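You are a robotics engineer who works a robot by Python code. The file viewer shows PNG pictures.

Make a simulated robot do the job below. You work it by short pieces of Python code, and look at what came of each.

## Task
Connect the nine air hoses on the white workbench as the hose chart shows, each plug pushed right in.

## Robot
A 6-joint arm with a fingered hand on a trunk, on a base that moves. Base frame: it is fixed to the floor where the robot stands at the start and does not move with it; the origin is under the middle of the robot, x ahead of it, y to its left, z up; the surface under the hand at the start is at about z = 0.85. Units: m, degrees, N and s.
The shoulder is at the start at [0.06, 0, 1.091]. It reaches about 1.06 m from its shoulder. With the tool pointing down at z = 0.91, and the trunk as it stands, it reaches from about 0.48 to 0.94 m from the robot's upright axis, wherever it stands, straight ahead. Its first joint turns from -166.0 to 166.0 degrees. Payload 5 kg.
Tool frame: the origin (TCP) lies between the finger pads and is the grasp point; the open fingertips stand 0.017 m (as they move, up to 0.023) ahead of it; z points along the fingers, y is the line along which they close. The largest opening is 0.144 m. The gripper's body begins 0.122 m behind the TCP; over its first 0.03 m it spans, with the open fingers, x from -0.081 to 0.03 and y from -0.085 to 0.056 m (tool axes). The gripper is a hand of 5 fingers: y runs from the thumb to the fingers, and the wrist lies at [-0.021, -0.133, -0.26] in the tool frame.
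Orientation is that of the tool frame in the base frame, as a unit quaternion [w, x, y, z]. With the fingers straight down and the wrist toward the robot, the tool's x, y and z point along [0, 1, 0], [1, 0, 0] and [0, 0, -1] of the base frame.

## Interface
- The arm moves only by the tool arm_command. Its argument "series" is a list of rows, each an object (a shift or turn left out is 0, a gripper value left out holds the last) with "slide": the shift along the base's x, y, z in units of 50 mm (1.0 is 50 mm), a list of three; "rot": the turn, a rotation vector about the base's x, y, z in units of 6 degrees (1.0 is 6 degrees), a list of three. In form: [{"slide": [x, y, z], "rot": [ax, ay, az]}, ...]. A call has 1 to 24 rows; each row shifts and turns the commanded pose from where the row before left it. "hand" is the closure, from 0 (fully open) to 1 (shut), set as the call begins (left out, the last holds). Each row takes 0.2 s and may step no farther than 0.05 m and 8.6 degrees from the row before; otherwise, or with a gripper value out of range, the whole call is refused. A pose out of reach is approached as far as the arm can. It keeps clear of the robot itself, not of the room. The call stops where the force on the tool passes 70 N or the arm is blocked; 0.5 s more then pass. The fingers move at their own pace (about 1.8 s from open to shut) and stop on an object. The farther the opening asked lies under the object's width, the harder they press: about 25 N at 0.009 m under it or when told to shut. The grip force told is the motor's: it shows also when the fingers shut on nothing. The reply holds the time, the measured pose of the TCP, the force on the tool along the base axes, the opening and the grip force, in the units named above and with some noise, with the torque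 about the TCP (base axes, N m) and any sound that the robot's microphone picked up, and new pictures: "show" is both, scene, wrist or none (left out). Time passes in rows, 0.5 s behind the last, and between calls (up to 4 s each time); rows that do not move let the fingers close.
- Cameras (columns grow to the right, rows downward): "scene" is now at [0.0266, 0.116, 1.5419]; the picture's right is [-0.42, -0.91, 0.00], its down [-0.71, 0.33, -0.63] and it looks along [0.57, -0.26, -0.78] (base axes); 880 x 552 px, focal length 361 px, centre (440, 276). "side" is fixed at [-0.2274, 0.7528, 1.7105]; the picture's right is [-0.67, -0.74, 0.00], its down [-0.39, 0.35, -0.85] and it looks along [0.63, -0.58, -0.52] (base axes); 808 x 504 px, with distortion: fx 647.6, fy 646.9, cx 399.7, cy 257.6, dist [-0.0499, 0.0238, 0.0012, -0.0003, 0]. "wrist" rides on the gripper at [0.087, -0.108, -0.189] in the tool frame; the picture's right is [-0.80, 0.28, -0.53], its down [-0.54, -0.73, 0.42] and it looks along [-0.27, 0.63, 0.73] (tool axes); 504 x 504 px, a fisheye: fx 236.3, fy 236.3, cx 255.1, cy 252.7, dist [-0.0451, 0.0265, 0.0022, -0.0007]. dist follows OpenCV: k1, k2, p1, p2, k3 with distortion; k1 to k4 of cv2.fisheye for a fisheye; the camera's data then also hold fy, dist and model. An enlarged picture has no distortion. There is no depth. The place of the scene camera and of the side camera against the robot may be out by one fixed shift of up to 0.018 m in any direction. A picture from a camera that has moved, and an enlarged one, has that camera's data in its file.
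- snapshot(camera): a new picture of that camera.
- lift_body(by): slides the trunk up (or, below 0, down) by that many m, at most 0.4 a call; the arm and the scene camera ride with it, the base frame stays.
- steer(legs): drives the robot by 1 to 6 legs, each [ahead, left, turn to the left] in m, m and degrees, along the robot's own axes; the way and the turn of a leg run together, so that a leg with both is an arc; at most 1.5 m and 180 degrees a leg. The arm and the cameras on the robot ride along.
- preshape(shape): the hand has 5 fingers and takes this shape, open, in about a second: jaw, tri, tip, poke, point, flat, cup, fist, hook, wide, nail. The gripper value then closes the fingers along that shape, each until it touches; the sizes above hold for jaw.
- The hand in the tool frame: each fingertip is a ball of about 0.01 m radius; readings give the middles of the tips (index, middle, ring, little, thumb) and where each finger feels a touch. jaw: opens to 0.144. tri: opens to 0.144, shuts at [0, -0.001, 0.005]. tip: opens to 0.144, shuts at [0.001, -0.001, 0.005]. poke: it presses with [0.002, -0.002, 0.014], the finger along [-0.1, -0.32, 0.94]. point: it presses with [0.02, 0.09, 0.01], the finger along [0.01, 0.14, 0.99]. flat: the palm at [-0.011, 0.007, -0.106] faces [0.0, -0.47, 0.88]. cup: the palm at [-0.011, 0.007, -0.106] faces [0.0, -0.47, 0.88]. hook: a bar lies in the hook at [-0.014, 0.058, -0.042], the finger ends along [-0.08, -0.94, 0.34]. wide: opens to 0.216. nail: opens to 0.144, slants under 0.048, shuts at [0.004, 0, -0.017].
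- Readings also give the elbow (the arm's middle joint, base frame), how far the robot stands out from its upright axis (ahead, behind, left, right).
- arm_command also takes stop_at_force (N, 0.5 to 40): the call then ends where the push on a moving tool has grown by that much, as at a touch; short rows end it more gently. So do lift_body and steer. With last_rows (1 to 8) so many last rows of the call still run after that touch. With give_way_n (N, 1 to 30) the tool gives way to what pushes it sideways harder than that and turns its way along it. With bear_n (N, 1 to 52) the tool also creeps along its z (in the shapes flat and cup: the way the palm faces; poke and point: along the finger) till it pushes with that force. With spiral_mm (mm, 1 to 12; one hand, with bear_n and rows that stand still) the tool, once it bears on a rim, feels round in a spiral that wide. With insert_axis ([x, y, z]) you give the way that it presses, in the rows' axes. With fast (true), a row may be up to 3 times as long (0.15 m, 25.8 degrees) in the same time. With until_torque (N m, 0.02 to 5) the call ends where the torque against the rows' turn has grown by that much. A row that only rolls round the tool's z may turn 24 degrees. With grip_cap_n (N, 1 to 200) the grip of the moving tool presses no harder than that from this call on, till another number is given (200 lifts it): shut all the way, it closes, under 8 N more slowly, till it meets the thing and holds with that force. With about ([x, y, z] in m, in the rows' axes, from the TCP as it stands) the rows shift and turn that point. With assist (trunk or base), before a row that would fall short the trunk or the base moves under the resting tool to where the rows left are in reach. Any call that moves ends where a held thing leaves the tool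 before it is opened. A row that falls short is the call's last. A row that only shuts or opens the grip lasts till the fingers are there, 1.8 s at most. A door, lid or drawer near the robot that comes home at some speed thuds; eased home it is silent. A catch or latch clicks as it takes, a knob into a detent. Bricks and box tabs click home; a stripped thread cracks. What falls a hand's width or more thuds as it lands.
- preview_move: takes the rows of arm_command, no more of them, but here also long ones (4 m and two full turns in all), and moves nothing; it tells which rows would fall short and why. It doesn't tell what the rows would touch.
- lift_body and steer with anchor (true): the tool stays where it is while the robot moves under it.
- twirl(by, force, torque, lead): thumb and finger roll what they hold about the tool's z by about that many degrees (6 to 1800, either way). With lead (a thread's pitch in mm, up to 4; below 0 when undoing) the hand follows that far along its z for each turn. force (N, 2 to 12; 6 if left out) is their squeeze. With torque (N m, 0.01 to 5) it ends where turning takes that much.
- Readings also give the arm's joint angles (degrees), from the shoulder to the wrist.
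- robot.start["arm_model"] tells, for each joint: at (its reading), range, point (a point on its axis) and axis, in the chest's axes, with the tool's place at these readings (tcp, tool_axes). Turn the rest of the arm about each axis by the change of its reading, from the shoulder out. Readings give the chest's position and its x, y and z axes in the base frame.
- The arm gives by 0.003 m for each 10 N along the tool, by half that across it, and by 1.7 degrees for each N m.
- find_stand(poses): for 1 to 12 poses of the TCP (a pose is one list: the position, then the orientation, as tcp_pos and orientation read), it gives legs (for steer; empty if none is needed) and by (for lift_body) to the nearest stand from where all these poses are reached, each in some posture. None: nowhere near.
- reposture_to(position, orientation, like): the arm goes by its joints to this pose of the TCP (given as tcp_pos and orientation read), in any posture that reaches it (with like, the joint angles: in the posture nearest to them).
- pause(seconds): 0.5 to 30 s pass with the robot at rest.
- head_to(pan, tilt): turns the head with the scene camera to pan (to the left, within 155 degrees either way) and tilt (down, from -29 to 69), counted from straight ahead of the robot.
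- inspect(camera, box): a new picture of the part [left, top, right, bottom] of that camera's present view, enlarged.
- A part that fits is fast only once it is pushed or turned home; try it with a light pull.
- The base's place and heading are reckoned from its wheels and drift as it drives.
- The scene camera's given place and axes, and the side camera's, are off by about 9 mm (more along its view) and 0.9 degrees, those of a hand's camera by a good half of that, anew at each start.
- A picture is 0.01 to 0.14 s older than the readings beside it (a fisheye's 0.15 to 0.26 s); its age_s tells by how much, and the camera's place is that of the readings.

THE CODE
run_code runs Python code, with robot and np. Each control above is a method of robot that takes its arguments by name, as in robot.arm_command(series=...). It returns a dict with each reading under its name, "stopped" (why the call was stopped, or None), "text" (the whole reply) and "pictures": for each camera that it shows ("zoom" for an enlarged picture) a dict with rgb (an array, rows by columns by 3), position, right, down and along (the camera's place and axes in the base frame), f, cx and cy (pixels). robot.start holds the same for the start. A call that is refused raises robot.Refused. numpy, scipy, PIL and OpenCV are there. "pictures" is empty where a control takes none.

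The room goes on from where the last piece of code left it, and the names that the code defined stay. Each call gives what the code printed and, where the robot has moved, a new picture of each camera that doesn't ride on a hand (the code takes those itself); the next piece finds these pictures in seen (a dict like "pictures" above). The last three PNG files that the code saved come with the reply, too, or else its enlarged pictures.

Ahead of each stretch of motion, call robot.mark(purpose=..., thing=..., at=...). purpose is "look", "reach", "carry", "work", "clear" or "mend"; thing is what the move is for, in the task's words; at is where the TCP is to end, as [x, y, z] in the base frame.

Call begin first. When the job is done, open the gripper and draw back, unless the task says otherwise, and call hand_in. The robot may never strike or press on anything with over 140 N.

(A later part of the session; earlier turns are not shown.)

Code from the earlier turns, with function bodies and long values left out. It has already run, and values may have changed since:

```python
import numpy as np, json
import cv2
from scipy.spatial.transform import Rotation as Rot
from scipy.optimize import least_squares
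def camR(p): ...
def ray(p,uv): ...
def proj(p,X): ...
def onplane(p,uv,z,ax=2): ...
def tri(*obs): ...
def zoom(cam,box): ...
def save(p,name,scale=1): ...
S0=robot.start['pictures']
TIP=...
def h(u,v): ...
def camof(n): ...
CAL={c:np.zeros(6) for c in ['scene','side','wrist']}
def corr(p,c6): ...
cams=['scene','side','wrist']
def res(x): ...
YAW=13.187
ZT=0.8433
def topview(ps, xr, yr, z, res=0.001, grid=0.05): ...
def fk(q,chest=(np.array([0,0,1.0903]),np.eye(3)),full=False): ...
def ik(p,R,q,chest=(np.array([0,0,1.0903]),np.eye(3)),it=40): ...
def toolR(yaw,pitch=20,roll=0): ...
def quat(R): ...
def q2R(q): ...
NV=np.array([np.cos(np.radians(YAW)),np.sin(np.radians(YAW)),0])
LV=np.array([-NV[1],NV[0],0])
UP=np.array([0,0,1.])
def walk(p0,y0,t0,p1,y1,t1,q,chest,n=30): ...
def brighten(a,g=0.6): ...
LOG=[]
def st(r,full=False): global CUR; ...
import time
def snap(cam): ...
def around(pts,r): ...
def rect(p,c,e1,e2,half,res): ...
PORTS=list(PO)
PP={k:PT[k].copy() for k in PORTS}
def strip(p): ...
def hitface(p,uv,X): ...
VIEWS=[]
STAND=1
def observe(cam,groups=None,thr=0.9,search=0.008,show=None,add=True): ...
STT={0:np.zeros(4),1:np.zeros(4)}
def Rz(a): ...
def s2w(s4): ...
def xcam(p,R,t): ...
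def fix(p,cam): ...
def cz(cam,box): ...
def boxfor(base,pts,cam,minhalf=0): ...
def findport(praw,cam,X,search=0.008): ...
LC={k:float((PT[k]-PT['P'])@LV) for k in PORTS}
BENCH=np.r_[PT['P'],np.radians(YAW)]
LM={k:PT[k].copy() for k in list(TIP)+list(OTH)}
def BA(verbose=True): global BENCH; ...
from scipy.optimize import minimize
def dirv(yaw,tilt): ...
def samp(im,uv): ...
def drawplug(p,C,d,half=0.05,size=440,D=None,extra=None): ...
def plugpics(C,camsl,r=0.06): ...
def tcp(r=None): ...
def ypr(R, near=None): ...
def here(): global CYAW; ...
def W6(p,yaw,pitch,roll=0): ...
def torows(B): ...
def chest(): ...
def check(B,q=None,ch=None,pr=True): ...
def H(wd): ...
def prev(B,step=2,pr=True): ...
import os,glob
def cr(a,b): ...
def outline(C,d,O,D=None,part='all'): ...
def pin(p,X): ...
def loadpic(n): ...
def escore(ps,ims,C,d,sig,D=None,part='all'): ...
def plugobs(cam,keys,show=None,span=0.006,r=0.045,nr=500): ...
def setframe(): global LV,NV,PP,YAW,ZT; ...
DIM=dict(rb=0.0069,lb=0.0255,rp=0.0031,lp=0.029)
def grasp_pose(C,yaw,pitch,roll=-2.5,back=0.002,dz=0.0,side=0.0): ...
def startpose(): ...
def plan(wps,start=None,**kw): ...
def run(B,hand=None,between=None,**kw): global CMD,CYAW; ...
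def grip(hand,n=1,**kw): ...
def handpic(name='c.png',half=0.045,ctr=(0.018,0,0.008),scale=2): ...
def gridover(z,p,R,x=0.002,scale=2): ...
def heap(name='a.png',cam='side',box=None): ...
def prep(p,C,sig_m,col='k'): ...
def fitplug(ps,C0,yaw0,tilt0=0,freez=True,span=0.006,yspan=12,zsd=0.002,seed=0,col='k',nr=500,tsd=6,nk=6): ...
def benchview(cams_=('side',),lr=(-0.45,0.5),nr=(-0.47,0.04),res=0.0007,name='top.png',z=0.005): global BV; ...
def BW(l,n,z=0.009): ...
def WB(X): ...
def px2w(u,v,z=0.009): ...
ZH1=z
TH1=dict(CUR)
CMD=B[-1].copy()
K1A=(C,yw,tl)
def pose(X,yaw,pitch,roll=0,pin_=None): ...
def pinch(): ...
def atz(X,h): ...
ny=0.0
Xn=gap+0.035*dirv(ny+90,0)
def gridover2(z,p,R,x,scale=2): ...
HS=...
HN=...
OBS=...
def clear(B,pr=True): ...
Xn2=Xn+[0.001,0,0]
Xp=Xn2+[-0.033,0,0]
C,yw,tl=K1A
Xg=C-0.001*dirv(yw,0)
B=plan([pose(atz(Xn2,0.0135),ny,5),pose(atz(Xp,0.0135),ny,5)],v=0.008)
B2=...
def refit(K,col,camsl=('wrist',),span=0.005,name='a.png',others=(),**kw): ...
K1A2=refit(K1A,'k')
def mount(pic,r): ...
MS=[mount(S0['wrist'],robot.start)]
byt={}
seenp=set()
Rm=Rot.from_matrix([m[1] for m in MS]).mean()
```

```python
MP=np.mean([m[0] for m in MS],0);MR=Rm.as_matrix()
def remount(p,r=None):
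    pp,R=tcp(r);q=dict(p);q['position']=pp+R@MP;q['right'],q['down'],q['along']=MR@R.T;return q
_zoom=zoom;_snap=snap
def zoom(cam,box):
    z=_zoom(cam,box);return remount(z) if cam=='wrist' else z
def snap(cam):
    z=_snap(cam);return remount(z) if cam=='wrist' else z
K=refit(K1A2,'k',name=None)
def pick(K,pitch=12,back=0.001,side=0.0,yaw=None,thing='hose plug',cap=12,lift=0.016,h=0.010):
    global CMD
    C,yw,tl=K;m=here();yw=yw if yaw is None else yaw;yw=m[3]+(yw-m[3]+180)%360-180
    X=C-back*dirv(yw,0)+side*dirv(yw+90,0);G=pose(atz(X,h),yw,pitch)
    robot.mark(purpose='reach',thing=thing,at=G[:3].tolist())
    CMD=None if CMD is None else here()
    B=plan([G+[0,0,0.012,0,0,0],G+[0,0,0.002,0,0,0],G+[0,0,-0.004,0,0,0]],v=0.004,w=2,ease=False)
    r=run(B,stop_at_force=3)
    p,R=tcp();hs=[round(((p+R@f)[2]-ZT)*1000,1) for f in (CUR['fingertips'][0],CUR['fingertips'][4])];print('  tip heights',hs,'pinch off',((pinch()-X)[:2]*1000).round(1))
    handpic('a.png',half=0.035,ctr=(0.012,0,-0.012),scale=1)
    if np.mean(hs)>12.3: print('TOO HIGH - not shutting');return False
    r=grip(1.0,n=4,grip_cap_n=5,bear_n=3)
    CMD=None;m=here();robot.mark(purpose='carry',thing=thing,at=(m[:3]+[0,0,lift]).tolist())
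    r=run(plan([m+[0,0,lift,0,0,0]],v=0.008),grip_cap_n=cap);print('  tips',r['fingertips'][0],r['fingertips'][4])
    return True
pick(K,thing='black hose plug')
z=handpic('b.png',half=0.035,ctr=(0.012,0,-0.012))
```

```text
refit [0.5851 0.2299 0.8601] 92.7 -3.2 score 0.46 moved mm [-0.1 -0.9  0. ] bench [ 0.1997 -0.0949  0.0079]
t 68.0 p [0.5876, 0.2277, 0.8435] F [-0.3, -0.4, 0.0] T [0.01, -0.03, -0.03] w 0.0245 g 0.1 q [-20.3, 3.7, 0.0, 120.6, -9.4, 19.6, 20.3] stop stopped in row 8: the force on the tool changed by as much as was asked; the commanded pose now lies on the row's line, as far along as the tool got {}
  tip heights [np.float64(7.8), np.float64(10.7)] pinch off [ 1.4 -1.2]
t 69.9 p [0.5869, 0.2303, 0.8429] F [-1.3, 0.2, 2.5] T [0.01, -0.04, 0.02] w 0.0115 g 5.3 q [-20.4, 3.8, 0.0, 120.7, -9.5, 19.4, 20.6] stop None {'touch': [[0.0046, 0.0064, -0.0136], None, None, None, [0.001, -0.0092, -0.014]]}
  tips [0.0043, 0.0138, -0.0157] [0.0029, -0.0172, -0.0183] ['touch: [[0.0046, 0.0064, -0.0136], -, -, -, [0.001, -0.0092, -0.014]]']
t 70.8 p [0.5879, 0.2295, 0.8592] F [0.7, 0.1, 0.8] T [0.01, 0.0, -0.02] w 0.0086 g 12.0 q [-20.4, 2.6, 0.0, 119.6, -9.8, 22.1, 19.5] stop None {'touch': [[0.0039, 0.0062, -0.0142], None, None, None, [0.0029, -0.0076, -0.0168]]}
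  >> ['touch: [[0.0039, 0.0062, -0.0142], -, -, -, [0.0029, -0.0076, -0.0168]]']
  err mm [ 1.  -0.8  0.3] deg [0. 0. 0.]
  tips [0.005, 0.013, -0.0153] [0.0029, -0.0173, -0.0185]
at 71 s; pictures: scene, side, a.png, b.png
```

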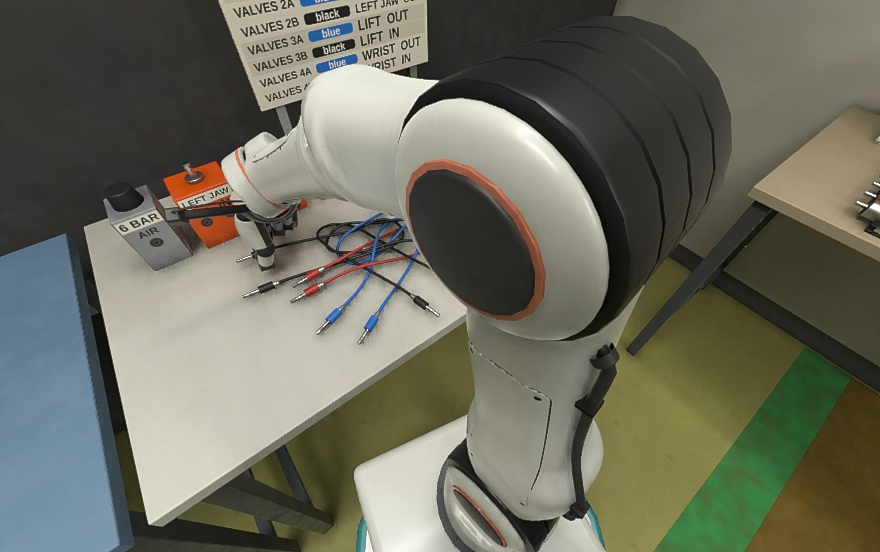

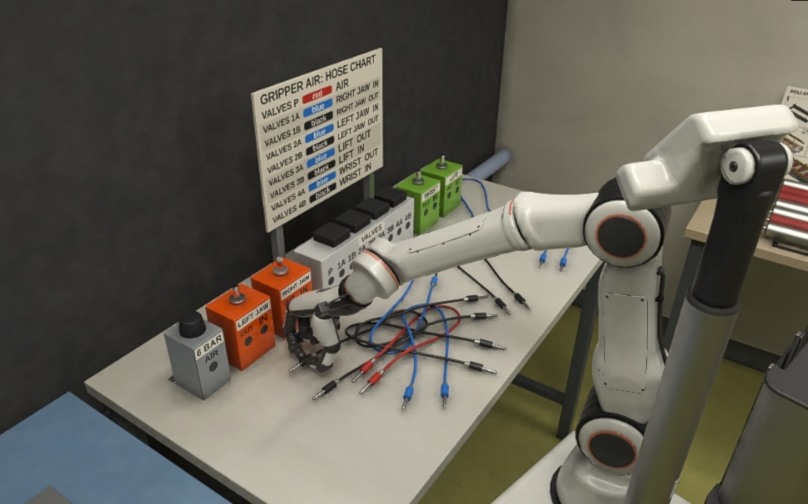

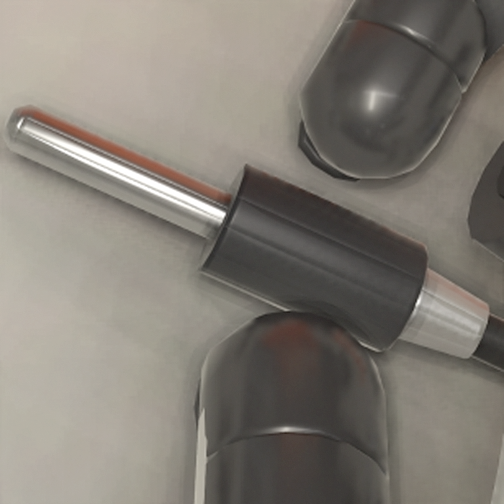

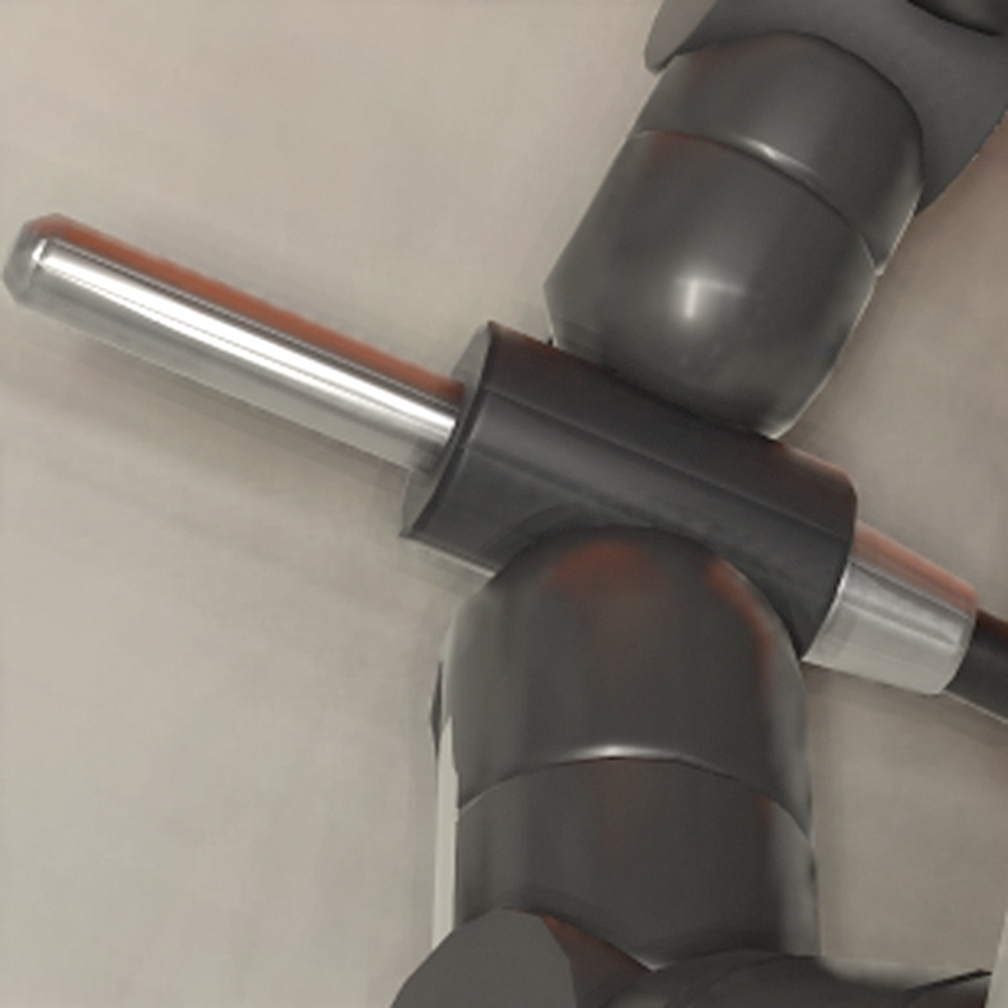

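```python
def outline2(C,d,O,D):
    rb,lb,rp,lp=D['rb'],D['lb'],D['rp'],D['lp'];ch=D.get('ch',0.0017);re=D.get('re',0.0015)
    v=C-O;v=v/np.sqrt(v@v);s=cr(d,v);s/=np.sqrt(s@s);m=cr(s,d)
    if m@v<0:m=-m
    P=[];N=[];T=[]
    def dvmv(ax):
        w=C+ax*d-O;w=w/np.sqrt(w@w);return d@w,m@w
    dv,mv=dvmv(lb/2);hid=rb*dv/max(0.2,mv) if dv>0 else 0
    b=lb/2+hid+0.001+np.linspace(0,1,16)*(lp-ch-0.0003-hid-0.001);a=np.array([-0.46,-0.38,0.3,0.38,0.46])*lb
    for sg in(-1,1):
        P.append(np.c_[np.r_[a,b],sg*np.r_[np.full(5,rb),np.full(16,rp)],np.zeros(21)]);N.append(np.tile([0,sg,0],(21,1)));T+=[0]*5+[1]*16
    def ring(ax,r,ph,sm,t,out):
        dv,mv=dvmv(ax);ph=np.radians(ph);sn,cs=np.sin(ph),np.cos(ph)*sm
        P.append(np.c_[np.full(len(ph),ax),r*sn,r*cs]);ts,tm=-cs,sn
        n=np.c_[ts*mv,tm*dv,-ts*dv];n/=np.linalg.norm(n,axis=1)[:,None];n*=np.sign(n[:,:1])*out;N.append(n);T.extend([t]*len(ph))
    near=[-65,-50,-35,-20,-7,7,20,35,50,65]
    if dv<0:
        ring(lb/2,rb-0.0002,[-75,-62,-50,-38,38,50,62,75],1,2,1);ring(lb/2,rb-0.0002,near,-1,3,1);ring(lb/2,rp,[-55,-30,0,30,55],-1,4,-1)
    else: ring(lb/2,rb-0.0002,near,-1,2,1)
    dvb,_=dvmv(-lb/2)
    if dvb<0: ring(-lb/2,rb-0.0002,near,-1,2,-1)
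    else: ring(-lb/2,rb-0.0002,[-70,-55,55,70],1,2,-1);ring(-lb/2,rb-0.0002,near,-1,3,-1)
    dvt,mvt=dvmv(lb/2+lp);ring(lb/2+lp,re,[-50,-25,0,25,50],1 if dvt<0 else -1,5,1)
    for sg in(-1,1):
        P.append([[lb/2+lp-ch*0.5,sg*(rp+re)/2,0]]);N.append([[0.7,sg*0.7,0]]);T.append(5)
    M=np.array([d,s,m]);return C+np.vstack(P)@M,np.vstack(N)@M,np.array(T)
WT=np.array([1,1,1.5,1.0,2.0,2.5])
def escore2(ps,ims,C,d,sig,D):
    S=0
    for p,im in zip(ps,ims):
        P,N,T=outline2(C,d,p['position'],D);df=samp(im,pin(p,P-N*sig))-samp(im,pin(p,P+N*sig));g=np.sqrt((df[:,:3]**2).sum(1))
        s=np.where((T==0)|(T==2),0.6*df[:,3]+0.5*np.tanh(g/60),np.where(T==4,0.7*np.clip(-df[:,3],0,1)+0.3*np.tanh(g/60),np.where(T==3,0.5*np.tanh(g/20),0.7*np.tanh(g/25))))
        S+=(WT[T]*s).sum()/WT[T].sum()
    return S/len(ps)
def draw2(p,C,d,D,half=0.036,size=900,extra=None):
    P,N,T=outline2(C,d,p['position'],D);uv=pin(p,P);c=pin(p,(C+0.016*d)[None])[0]
    r=np.abs(pin(p,around(C+0.016*d,half))-c).max();k=size/(2*r)
    M=np.array([[k,0,size/2-k*c[0]],[0,k,size/2-k*c[1]]]);im=cv2.warpAffine(brighten(p['rgb'],0.7),M,(size,size),flags=cv2.INTER_CUBIC)
    for q,t in zip(uv,T): cv2.circle(im,tuple(int(v) for v in np.round((M@np.r_[q,1])*16)),24,(255,255,0) if t!=3 and t!=4 else (0,255,255),-1,cv2.LINE_AA,4)
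    if extra is not None:
        for q in pin(p,np.atleast_2d(extra)): cv2.circle(im,tuple(int(v) for v in np.round((M@np.r_[q,1])*16)),28,(0,255,0),-1,cv2.LINE_AA,4)
    return im
def tdir(a,b): a,b=np.radians([a,b]);return np.array([np.cos(a)*np.cos(b),np.sin(a),np.cos(a)*np.sin(b)])  # a: toward +y, b: toward +z
def heldfit(ps,col,r=None,D=None,init=None,freedims=False,wside=1.0):
    r=r or CUR;D=dict(D or DIM);p,R=tcp(r);t=r.get('touch')
    fm=(np.array(r['fingertips'][0])+r['fingertips'][4])/2+[0,0.001,0.001]
    M=(np.array(t[0])+t[4])/2*0.6+0.4*fm if t and t[0] is not None and t[4] is not None else fm
    def unpack(x):
        d=tdir(x[3]*2,x[4]*2);C=M+x[:3]*0.001;Dd=dict(D)
        if freedims:
            for i,k in enumerate(['rb','lb','rp','lp']): Dd[k]=D[k]+x[5+i]*0.0005
        return C,d,Dd
    rng=np.random.default_rng(0);st_=None;n=9 if freedims else 5
    for sig in(0.0010,0.0005,0.00022):
        ims=[prep(q,p+R@M,sig*0.8,col) for q in ps]
        def f(x):
            C,d,Dd=unpack(x);e=(C-M);e=e-d*(e@d)
            return -escore2(ps,ims,p+R@C,R@d,sig,Dd)+0.006*(e@e)/0.001**2
        if st_ is None:
            c=rng.uniform(-1,1,(900,n))*([5,1,1,11,17]+[0]*(n-5))+([0,0,0,-1,4]+[0]*(n-5))
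            if init is not None: c[0,:3]=(init[0]-M)*1000;c[0,3:5]=np.array(init[1:3])/2
            v=np.array([f(k) for k in c]);st_=c[np.argsort(v)[:10]]
        rs=[minimize(f,k,method='Nelder-Mead',options=dict(initial_simplex=np.vstack([k,k+np.eye(n)*sig*1200]),xatol=0.03,fatol=1e-4,maxfev=60*n)) for k in st_]
        rs.sort(key=lambda r:r.fun);st_=[]
        for q in rs:
            if all(np.abs(q.x-k).max()>0.4 for k in st_): st_.append(q.x)
        st_=st_[:5]
    x=rs[0].x;C,d,Dd=unpack(x)
    tip=C+d*(Dd['lb']/2+Dd['lp'])
    print('held: C',C.round(4),'yaw %.1f pitch %.1f'%(x[3]*2,x[4]*2),'tip',tip.round(4),'score %.3f'%-rs[0].fun,'alts',[(round(q.x[3]*2,1),round(q.x[4]*2,1),round(-q.fun,3)) for q in rs[1:3]],{k:round(v,5) for k,v in Dd.items()} if freedims else '')
    return C,x[3]*2,x[4]*2,tip,d,Dd
p,R=tcp();zw=handpic(None,half=0.038,ctr=(0.02,0,-0.014));zo=plugpics(p+R@[0.02,0,-0.014],['side','scene'],0.04)
t0=time.time()
H1=heldfit([zw],'k');H2=heldfit([zw],'k',freedims=True);print(time.time()-t0)
save(draw2(zw,p+R@H1[0],R@H1[4],H1[5]),'a.png');save(draw2(zw,p+R@H2[0],R@H2[4],H2[5]),'b.png')
save(np.hstack([draw2(q,p+R@H2[0],R@H2[4],H2[5],size=600) for q in zo]),'c.png')
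```

```text
held: C [ 0.0041 -0.0004 -0.0146] yaw 2.7 pitch 22.1 tip [0.0427 0.0016 0.0011] score 0.526 alts [(np.float64(2.7), np.float64(21.9), np.float64(0.526)), (np.float64(3.1), np.float64(22.7), np.float64(0.523))] 
held: C [ 0.0043 -0.0001 -0.0158] yaw 3.6 pitch 22.7 tip [0.0439 0.0026 0.0008] score 0.560 alts [(np.float64(4.3), np.float64(22.9), np.float64(0.541)), (np.float64(3.1), np.float64(21.0), np.float64(0.527))] {'rb': np.float64(0.00617), 'lb': np.float64(0.02515), 'rp': np.float64(0.00192), 'lp': np.float64(0.03039)}
18.720821142196655
at 71 s; pictures: a.png, b.png, c.png
```

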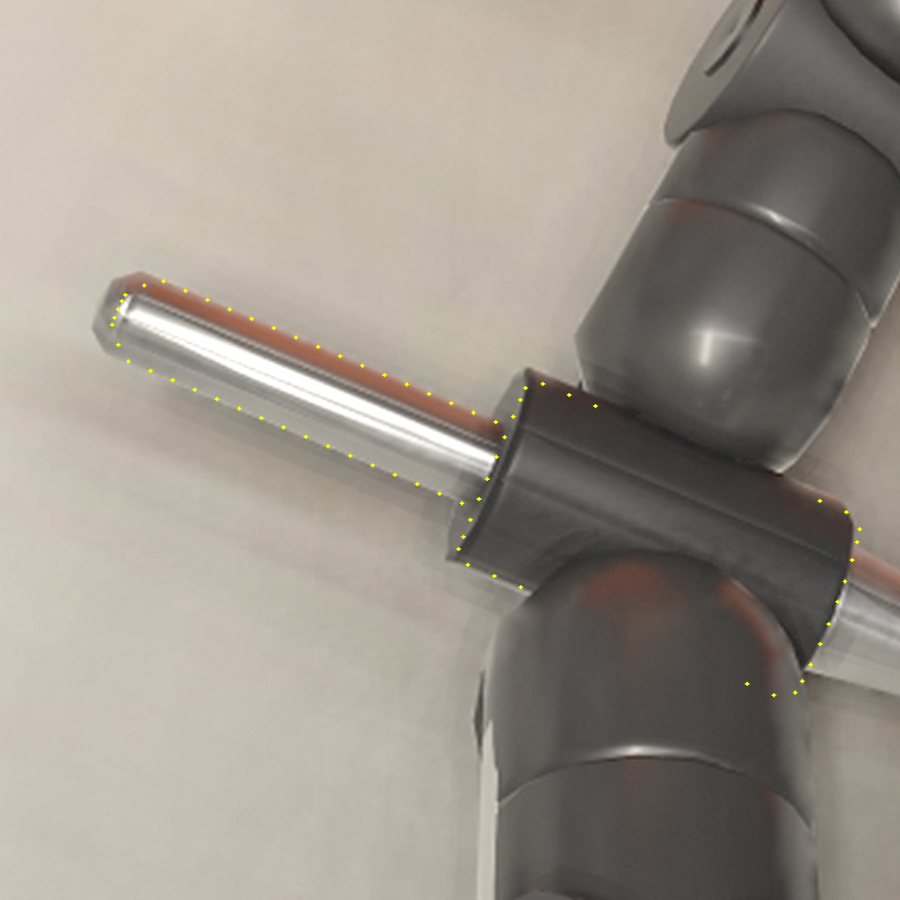

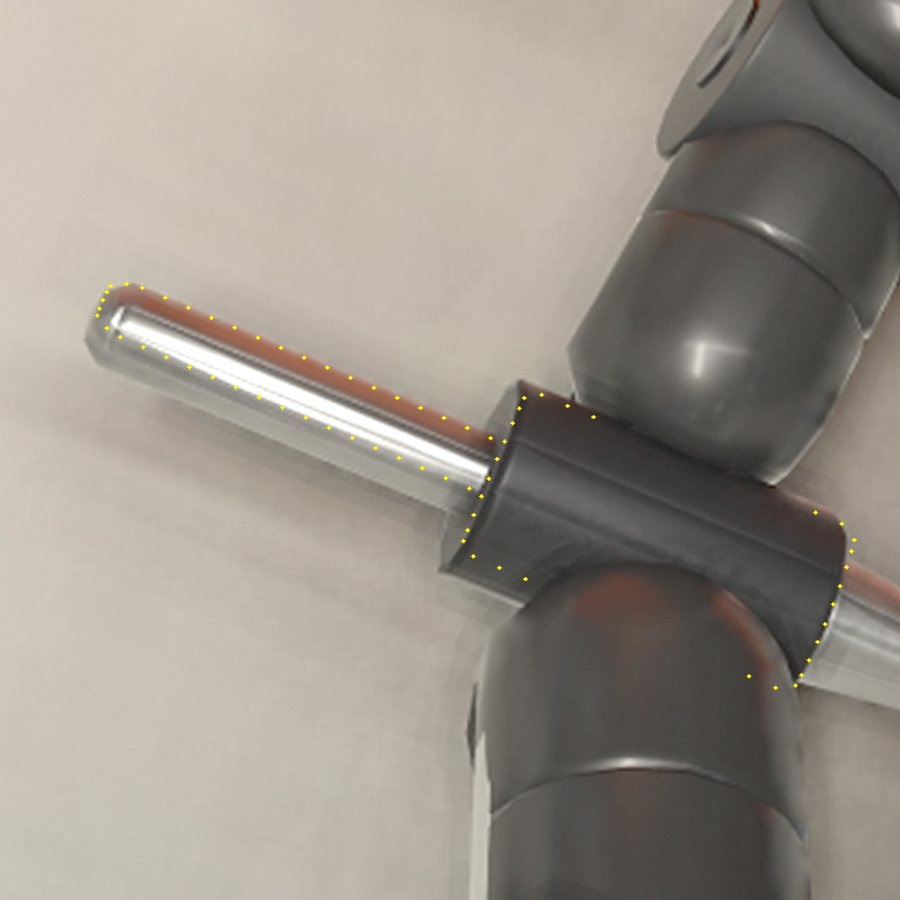

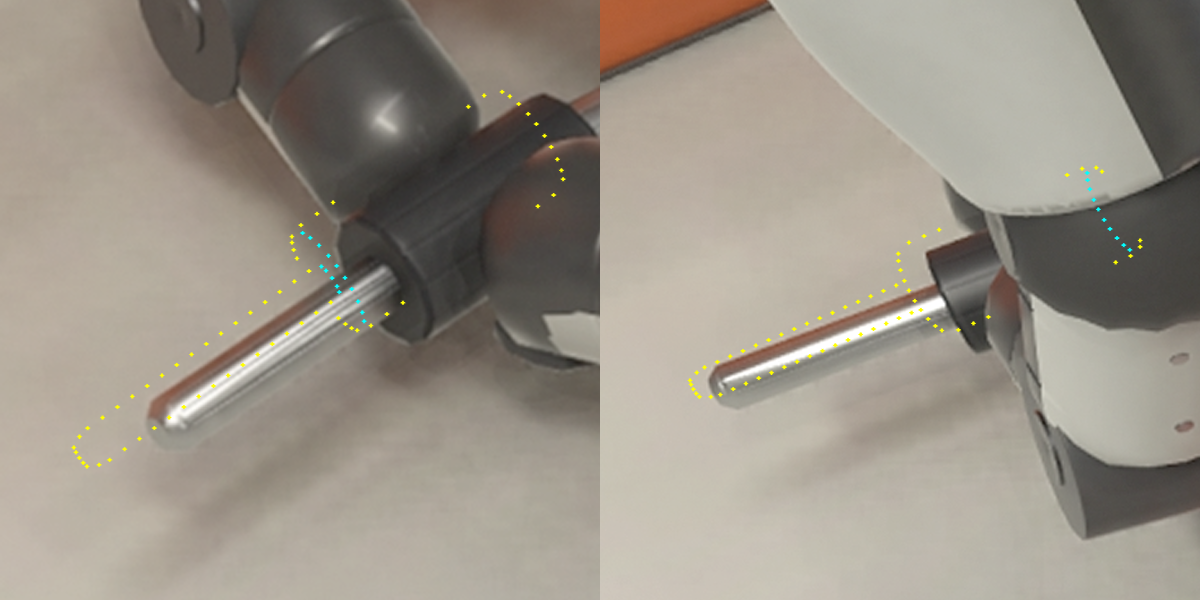

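```python
DIM=dict(rb=0.0072,lb=0.026,rp=0.0032,lp=0.0297)
observe('wrist',groups=[['AIR'],['LJO','LJI'],['RJO','RJI']],search=0.012,show='a.png')
observe('scene',groups=[['AIR','LJO','LJI']]);observe('side',groups=[['AIR','LJO','LJI'],['3A','3B','4A','4B'],['WO','WI','LO','LI']])
def lmobs(cam,items,show=None,span=0.007):
    base=snap(cam);obs=[];ims=[]
    for k,col,C0,a in items:
        z=zoom(cam,boxfor(base,around(C0+0.012*dirv(a,0),0.05),cam,25));p=fix(z,cam)
        C,yw,t2,s=fitplug([p],C0,a,-3,freez=False,col=col,span=span,yspan=10)
        ims.append(cv2.putText(drawplug(p,C,dirv(yw,t2),0.04,300),'%s %.2f'%(k,s),(2,14),0,0.5,(255,0,255),1))
        print(cam,k,C,round(yw,1),round(t2,1),round(s,2))
        if s>0.35: obs.append((k,strip(z),pin(p,C[None])[0]))
        if k not in LM: LM[k]=C.copy()
    VIEWS.append(dict(cam=cam,obs=obs,stand=STAND,t=CUR['t']));return np.hstack(ims)
items=[('C2k1b','k',BW(0.217,-0.166,0.008),96),('C2ra','r',BW(0.135,-0.193,0.011),100),('C2rb','r',BW(0.151,-0.224,0.01),98),('C2b1a','b',BW(0.147,-0.294,0.008),127)]
save(np.vstack([lmobs(c,items) for c in['wrist','scene','side']]),'b.png')
```

```text
wrist AIR(2.4,3.4) LJO(4.2,3.4) LJI(5.0,3.5)
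scene AIR(0.4,0.1) LJO(0.5,0.0)
side AIR(-0.0,-0.1) LJO(-0.0,-0.1) LJI(-0.0,-0.1) 3B(-0.1,-0.1) 4A(0.0,-0.2) 4B(0.0,-0.1) WO(-0.1,-0.2) WI(-0.0,-0.2) LO(-0.1,-0.2) LI(0.0,-0.2)
wrist C2k1b [0.5135 0.2341 0.8602] 93.9 -7.2 0.43
wrist C2ra [0.505  0.1507 0.8632] 99.2 0.8 0.56
wrist C2rb [0.471  0.1602 0.8622] 96.7 -5.1 0.64
wrist C2b1a [0.4033 0.1387 0.8602] 122.6 2.0 0.57
scene C2k1b [0.5084 0.229  0.8602] 95.0 -1.9 0.53
scene C2ra [0.5012 0.1465 0.8632] 102.3 -7.7 0.65
scene C2rb [0.4675 0.156  0.8622] 100.4 -7.3 0.63
scene C2b1a [0.399  0.1337 0.8602] 126.6 5.7 0.66
side C2k1b [0.5087 0.2304 0.8602] 97.4 0.5 0.54
side C2ra [0.5018 0.1464 0.8632] 104.1 -3.1 0.65
side C2rb [0.4682 0.1556 0.8622] 103.0 -2.3 0.66
side C2b1a [0.3995 0.1341 0.8602] 123.4 0.4 0.61
at 71 s; pictures: a.png, b.png
```

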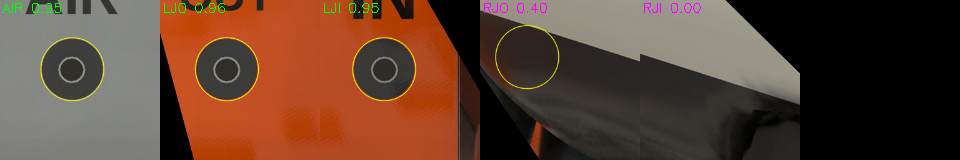

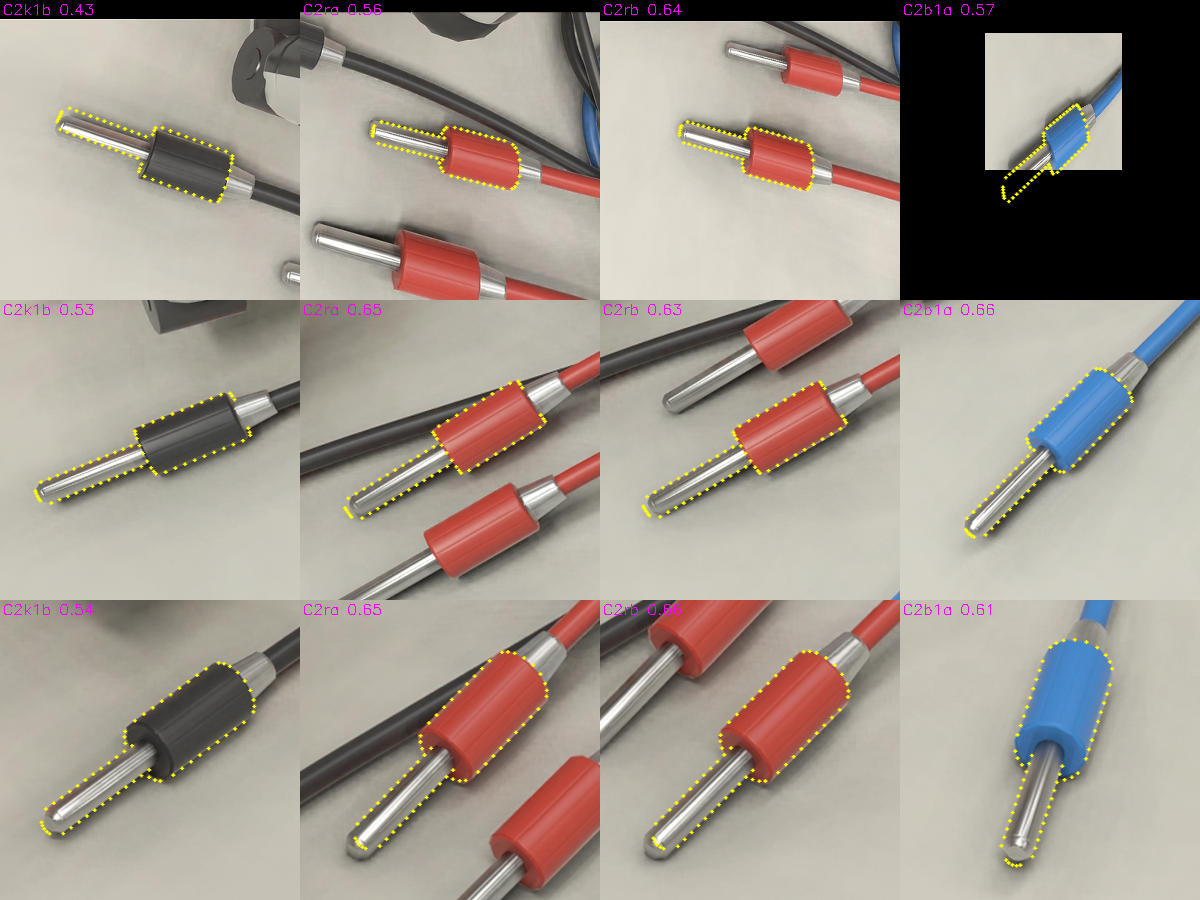

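```python
VIEWS=[v for v in VIEWS if v['obs']]
# merge views taken at the same time by the same camera
def merge():
    global VIEWS
    out={}
    for v in VIEWS:
        k=(v['cam'],v['t'],v['stand'])
        if k in out: out[k]['obs']=out[k]['obs']+v['obs'];out[k].pop('dirs',None)
        else: out[k]=v
    VIEWS=list(out.values())
merge();BA()
for v in VIEWS: print(v['cam'],v['t'],len(v['obs']),(v['e'][:3]*1000).round(1),np.degrees(v['e'][3:]).round(2))
print({k:round(LC[k],4) for k in PORTS});print('ZT',ZT,{k:round(LM[k][2]-ZT,4) for k in LM if k[0]=='C'})
```

```text
cost 63.6 n 805 P [0.7254 0.0593 0.914 ] sd [0.0007 0.0006 0.0038] yaw 13.14
  scene [0.0072 0.0049 0.0018] [-0.15  0.01 -0.47] sd [0.0014 0.0029 0.0025]
  side [-0.0036  0.0065  0.0103] [-0.42  0.88 -0.28] sd [0.0025 0.0035 0.0023]
  wrist [-0.0029 -0.0028 -0.0113] [-0.12  0.31 -0.16] sd [0.0015 0.0018 0.0027]
  stands {0: [-0.0001, -0.0003, -0.0003, -0.0001], 1: [0.0, 0.0, 0.0, 0.0]} tipz 0.8591
scene 0 39 [-0.1  0.1  0. ] [-0.01  0.   -0.02]
side 0 39 [0. 0. 0.] [-0.  0. -0.]
wrist 0 36 [ 0.5  0.4 -0. ] [-0.03  0.07  0.01]
scene 3.3 18 [ 0.1 -0.  -0. ] [-0.    0.01  0.01]
side 3.3 18 [-0. -0. -0.] [ 0. -0.  0.]
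wrist 3.3 15 [-0.8 -0.2 -0.3] [-0.03 -0.01 -0.01]
wrist 9.8 10 [ 0.7 -0.2  0. ] [ 0.04  0.04 -0.06]
side 9.8 10 [-0.  0. -0.] [-0. -0.  0.]
scene 9.8 8 [-0. -0.  0.] [-0.   -0.02  0.  ]
wrist 6.7 11 [-0.7 -0.8 -0.1] [ 0.11 -0.11  0.06]
wrist 70.8 7 [0.1 0.7 0.2] [-0.08  0.02 -0.01]
scene 70.8 6 [ 0. -0.  0.] [0.01 0.01 0.  ]
side 70.8 14 [-0. -0. -0.] [ 0. -0. -0.]
{'AIR': np.float64(0.3369), 'LJO': np.float64(0.2492), 'LJI': np.float64(0.2055), 'RJO': np.float64(0.1297), 'RJI': np.float64(0.0859), 'P': 0.0, '1A': np.float64(-0.0379), '1B': np.float64(-0.0758), '2A': np.float64(-0.1137), '2B': np.float64(-0.1516), '3A': np.float64(-0.1895), '3B': np.float64(-0.2274), '4A': np.float64(-0.2653), '4B': np.float64(-0.3032), 'WO': np.float64(-0.3892), 'WI': np.float64(-0.4331), 'LO': np.float64(-0.5091), 'LI': np.float64(-0.553)}
ZT 0.8560218865540066 {'Ck3b': np.float64(0.0093), 'Cb2b': np.float64(0.0074), 'Ck4a': np.float64(0.0072), 'Ck4b': np.float64(0.0073), 'Cb4a': np.float64(0.0082), 'Cb4b': np.float64(0.0081), 'Ck2a': np.float64(0.0085), 'Ck2b': np.float64(0.0092), 'Cb1a': np.float64(0.0069), 'Cb1b': np.float64(0.0073), 'Cra': np.float64(0.0113), 'Ck1b': np.float64(0.0069), 'C2k1b': np.float64(0.0051), 'C2ra': np.float64(0.0101), 'C2rb': np.float64(0.0094), 'C2b1a': np.float64(0.0065)}
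at 71 s; pictures: none, as the robot has not moved
```

```python
import inspect as _insp
ZPRIOR=0.9086
def BA(verbose=True):
    global BENCH
    lk=[k for k in PORTS if k!='P'];mk=list(LM);sk=[s for s in STT if s!=1]
    for v in VIEWS:
        if 'dirs' not in v:
            p0=v['obs'][0][1];R=camR(p0);U,_,Vt=np.linalg.svd(R);v['R']=U@Vt;v['pos']=np.array(p0['position'],float)
            v['dirs']=np.array([camR(z)@ray(z,uv)[1] for k,z,uv in v['obs']]);v['dirs']/=np.linalg.norm(v['dirs'],axis=1)[:,None]
            v['w']=np.array([1/(0.00015 if k in PORTS else (0.0008 if (k in TIP or k[0]=='C') else 0.0015)) for k,z,uv in v['obs']]);v.setdefault('e',np.zeros(6))
    x0=np.r_[np.concatenate([CAL[c] for c in cams]),BENCH,[LC[k] for k in lk],np.concatenate([LM[k] for k in mk]),np.concatenate([STT[s] for s in sk]),np.concatenate([v['e'] for v in VIEWS])]
    def unpack(x):
        C={c:x[6*i:6*i+6] for i,c in enumerate(cams)};B=x[18:22];L=dict(zip(lk,x[22:39]));L['P']=0.;n=39
        M=dict(zip(mk,x[n:n+3*len(mk)].reshape(-1,3)));n+=3*len(mk)
        S=dict(zip(sk,x[n:n+4*len(sk)].reshape(-1,4)));S[1]=np.zeros(4);n+=4*len(sk)
        return C,B,L,M,S,x[n:].reshape(-1,6)
    def f(x):
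        C,B,L,M,S,E=unpack(x);lv=np.array([-np.sin(B[3]),np.cos(B[3]),0]);X=dict(M);X.update({k:B[:3]+L[k]*lv for k in PORTS});r=[]
        for v,e in zip(VIEWS,E):
            c=C[v['cam']]+e;pos=v['pos']+v['R'].T@c[:3];R=cv2.Rodrigues(c[3:])[0].T@v['R']
            if v['cam']!='side': Rs,ts=s2w(S[v['stand']]);pos=Rs@pos+ts;R=R@Rs.T
            Xc=(np.array([X[o[0]] for o in v['obs']])-pos)@R.T
            r.append((np.cross(Xc,v['dirs'])*v['w'][:,None]).ravel())
            sp,sr={'wrist':(0.0006,0.0017),'scene':(0.0003,0.001),'side':(1e-5,1e-5)}[v['cam']]
            r.append(e/np.r_[[sp]*3,[sr]*3])
        for c,sp,sr in [('scene',.009,.009),('side',.009,.009),('wrist',.004,.005)]: r.append(C[c]/np.r_[[sp]*3,[sr]*3])
        for s in sk: r.append(S[s]/(np.array([.0005,.0005,.002,.0005]) if s==0 else np.array([.02,.02,.001,.03])))
        zt=np.array([M[k][2] for k in TIP]);r.append((zt-zt.mean())/0.001);r.append([(B[2]-ZPRIOR)/0.0006])
        r.append(np.array([M[k][2]-(B[2]-0.05) for k in mk if k[0]=='C'])/0.003)
        return np.concatenate(r)
    sol=least_squares(f,x0,x_scale=0.01,loss='soft_l1',f_scale=2,max_nfev=25)
    C,B,L,M,S,E=unpack(sol.x)
    for c in cams: CAL[c]=C[c].copy()
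    BENCH=B.copy();LC.update(L);LM.update(M);STT.update(S)
    for v,e in zip(VIEWS,E): v['e']=e.copy()
    setframe()
    if verbose:
        cov=np.linalg.inv(sol.jac.T@sol.jac);sd=np.sqrt(np.diag(cov))
        print('cost %.1f n %d'%(sol.cost,len(sol.fun)),'P',PP['P'],'sd',sd[18:21],'yaw %.2f'%YAW,'ZT %.4f'%ZT)
        for i,c in enumerate(cams): print(' ',c,CAL[c][:3],np.degrees(CAL[c][3:]).round(2),'sd',sd[6*i:6*i+3])
        print('  stands',{s:STT[s].round(4).tolist() for s in STT},'last e',[((v['e'][:3]*1000).round(1).tolist(),np.degrees(v['e'][3:]).round(2).tolist()) for v in VIEWS if v['cam']=='wrist'][-3:])
for v in VIEWS: v.pop('dirs',None)
BA()
p,R=tcp();zw=handpic(None,half=0.038,ctr=(0.02,0,-0.014));zo=plugpics(p+R@[0.02,0,-0.014],['side','scene'],0.04)
H1=heldfit([zw],'k');H3=heldfit([zw]+zo,'k')
save(draw2(zw,p+R@H1[0],R@H1[4],H1[5]),'a.png');save(draw2(zw,p+R@H3[0],R@H3[4],H3[5]),'b.png')
save(np.hstack([draw2(q,p+R@H3[0],R@H3[4],H3[5],size=600) for q in zo]),'c.png')
```

```text
cost 63.1 n 822 P [0.7257 0.0594 0.9087] sd [0.0007 0.0007 0.0006] yaw 13.18 ZT 0.8507
  scene [0.0077 0.0077 0.0048] [-0.18 -0.01 -0.51] sd [0.0014 0.0019 0.0014]
  side [-0.0028  0.0105  0.0108] [-0.43  0.84 -0.3 ] sd [0.0025 0.0022 0.0025]
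  wrist [-0.0049 -0.0004 -0.0078] [-0.12  0.27 -0.2 ] sd [0.0006 0.0008 0.0008]
  stands {0: [-0.0001, -0.0002, -0.0002, -0.0001], 1: [0.0, 0.0, 0.0, 0.0]} last e [([1.0, -0.2, -0.1], [0.04, 0.03, -0.07]), ([-0.8, -1.0, 0.2], [0.11, -0.09, 0.06]), ([0.1, 0.9, 0.4], [-0.1, 0.01, -0.02])]
held: C [ 0.0047 -0.002  -0.0146] yaw 2.4 pitch 21.8 tip [ 0.0443 -0.0002  0.0012] score 0.491 alts [(np.float64(-0.9), np.float64(16.4), np.float64(0.487)), (np.float64(7.1), np.float64(29.7), np.float64(0.426))] 
held: C [ 0.0038 -0.002  -0.0131] yaw -2.9 pitch 13.5 tip [ 0.0453 -0.0042 -0.0032] score 0.328 alts [(np.float64(-1.9), np.float64(14.4), np.float64(0.306)), (np.float64(2.3), np.float64(21.7), np.float64(0.286))]
at 71 s; pictures: a.png, b.png, c.png
```

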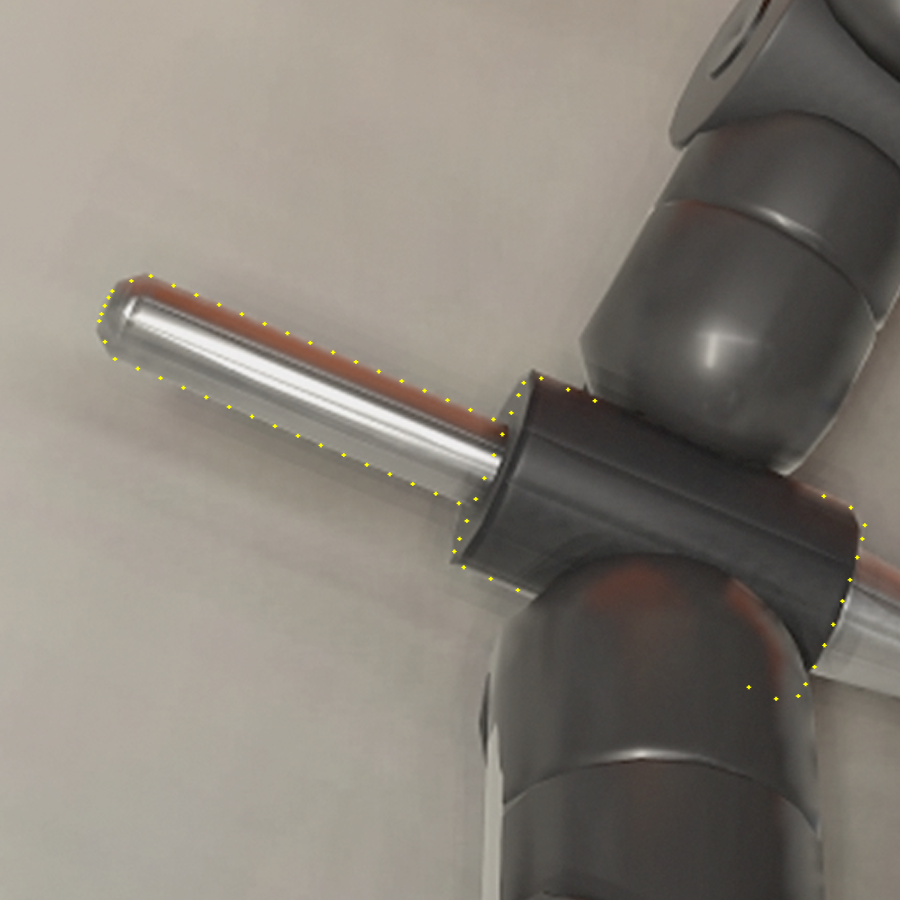

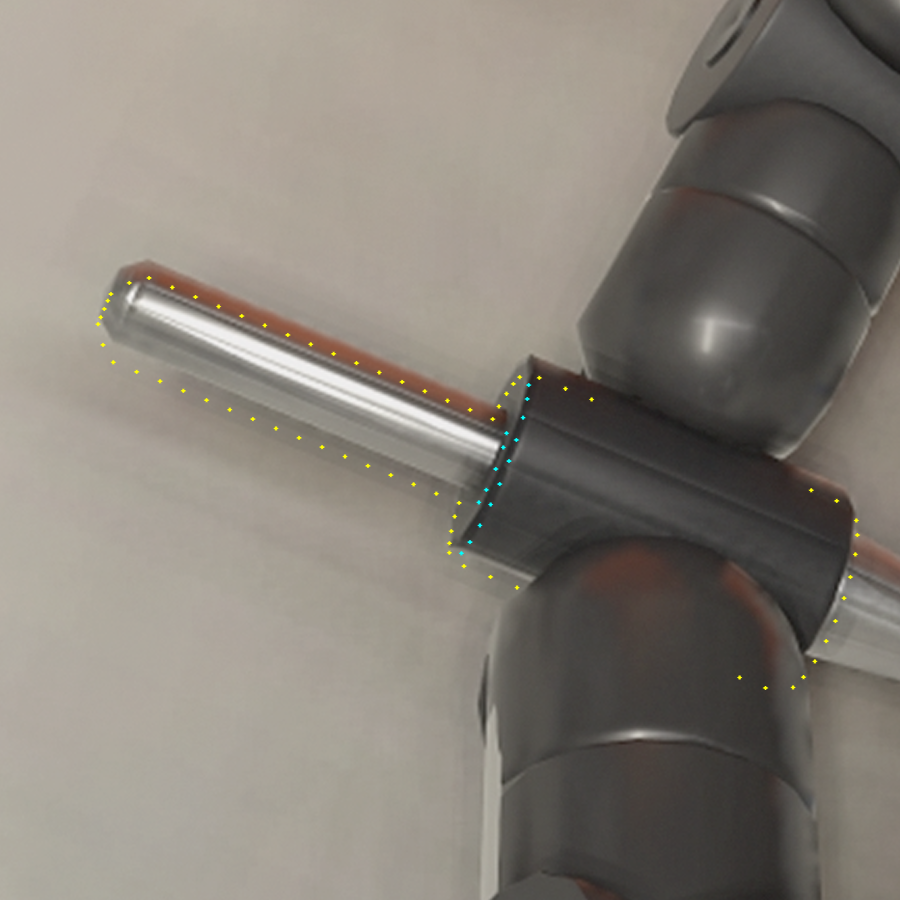

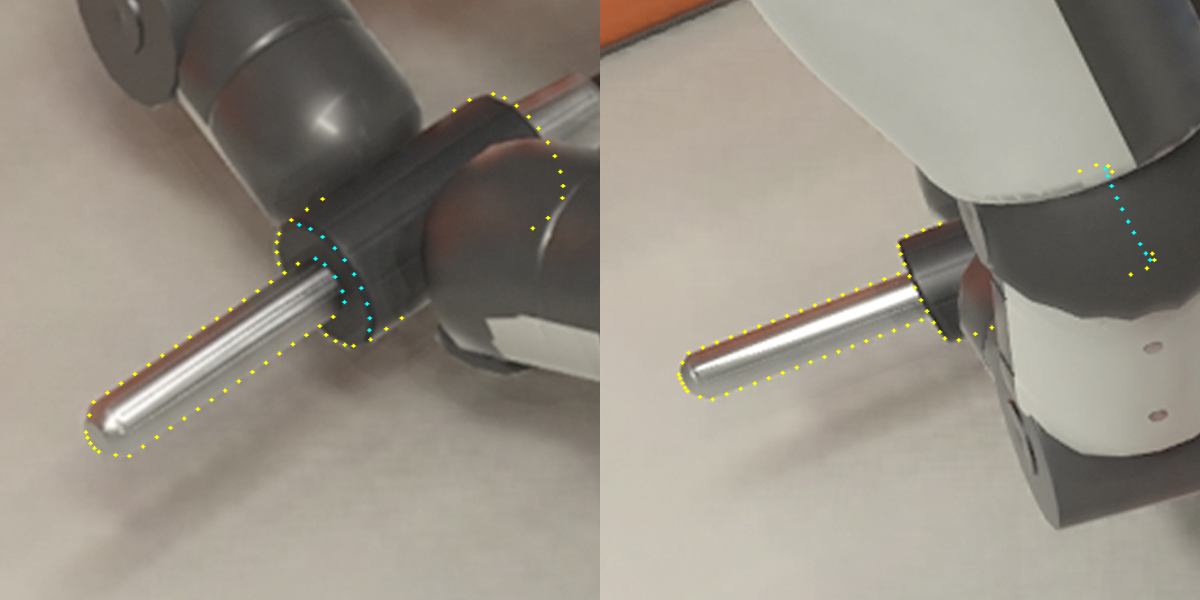

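```python
def unroll(z,Cw,dw,a0=-0.026,a1=0.047,hw=0.011,res=0.00005,g=0.55):
    v=Cw-z['position'];v/=np.linalg.norm(v);s=cr(dw,v);s/=np.linalg.norm(s)
    A,S=np.meshgrid(np.arange(a1,a0,-res),np.arange(-hw,hw,res));P=Cw+A.reshape(-1,1)*dw+S.reshape(-1,1)*s
    uv=pin(z,P).reshape(A.shape+(2,)).astype(np.float32);im=brighten(cv2.remap(z['rgb'],uv[...,0],uv[...,1],cv2.INTER_CUBIC),g)
    im=np.ascontiguousarray(im)
    for a in np.arange(-0.025,0.046,0.001):
        u=int(round((a1-a)/res));k=int(round(a*1000));cv2.line(im,(u,0),(u,14 if k%5==0 else 6),(255,255,0),1)
        if k%5==0: cv2.putText(im,str(k),(u-8,28),0,0.4,(255,255,0),1)
    for b in np.arange(-0.01,0.0101,0.001):
        w=int(round((b+hw)/res));cv2.line(im,(0,w),(14 if int(round(b*1000))%5==0 else 6,w),(255,255,0),1)
    return im
p,R=tcp();base=snap('wrist');Cw=p+R@H1[0];dw=R@tdir(-2.9,13.5)
zb=cz('wrist',boxfor(base,around(Cw+0.012*dw,0.034),'wrist',20));print(zb['f'])
im1=unroll(zb,Cw,dw)
r1=TH1;p1,R1=tcp(r1)
im2=unroll(ZH1,p1+R1@[0.004,-0.002,-0.0165],R1@tdir(-3,8))
save(np.vstack([im1,im2]),'a.png')
```

```text
1815.8
at 71 s; pictures: a.png
```

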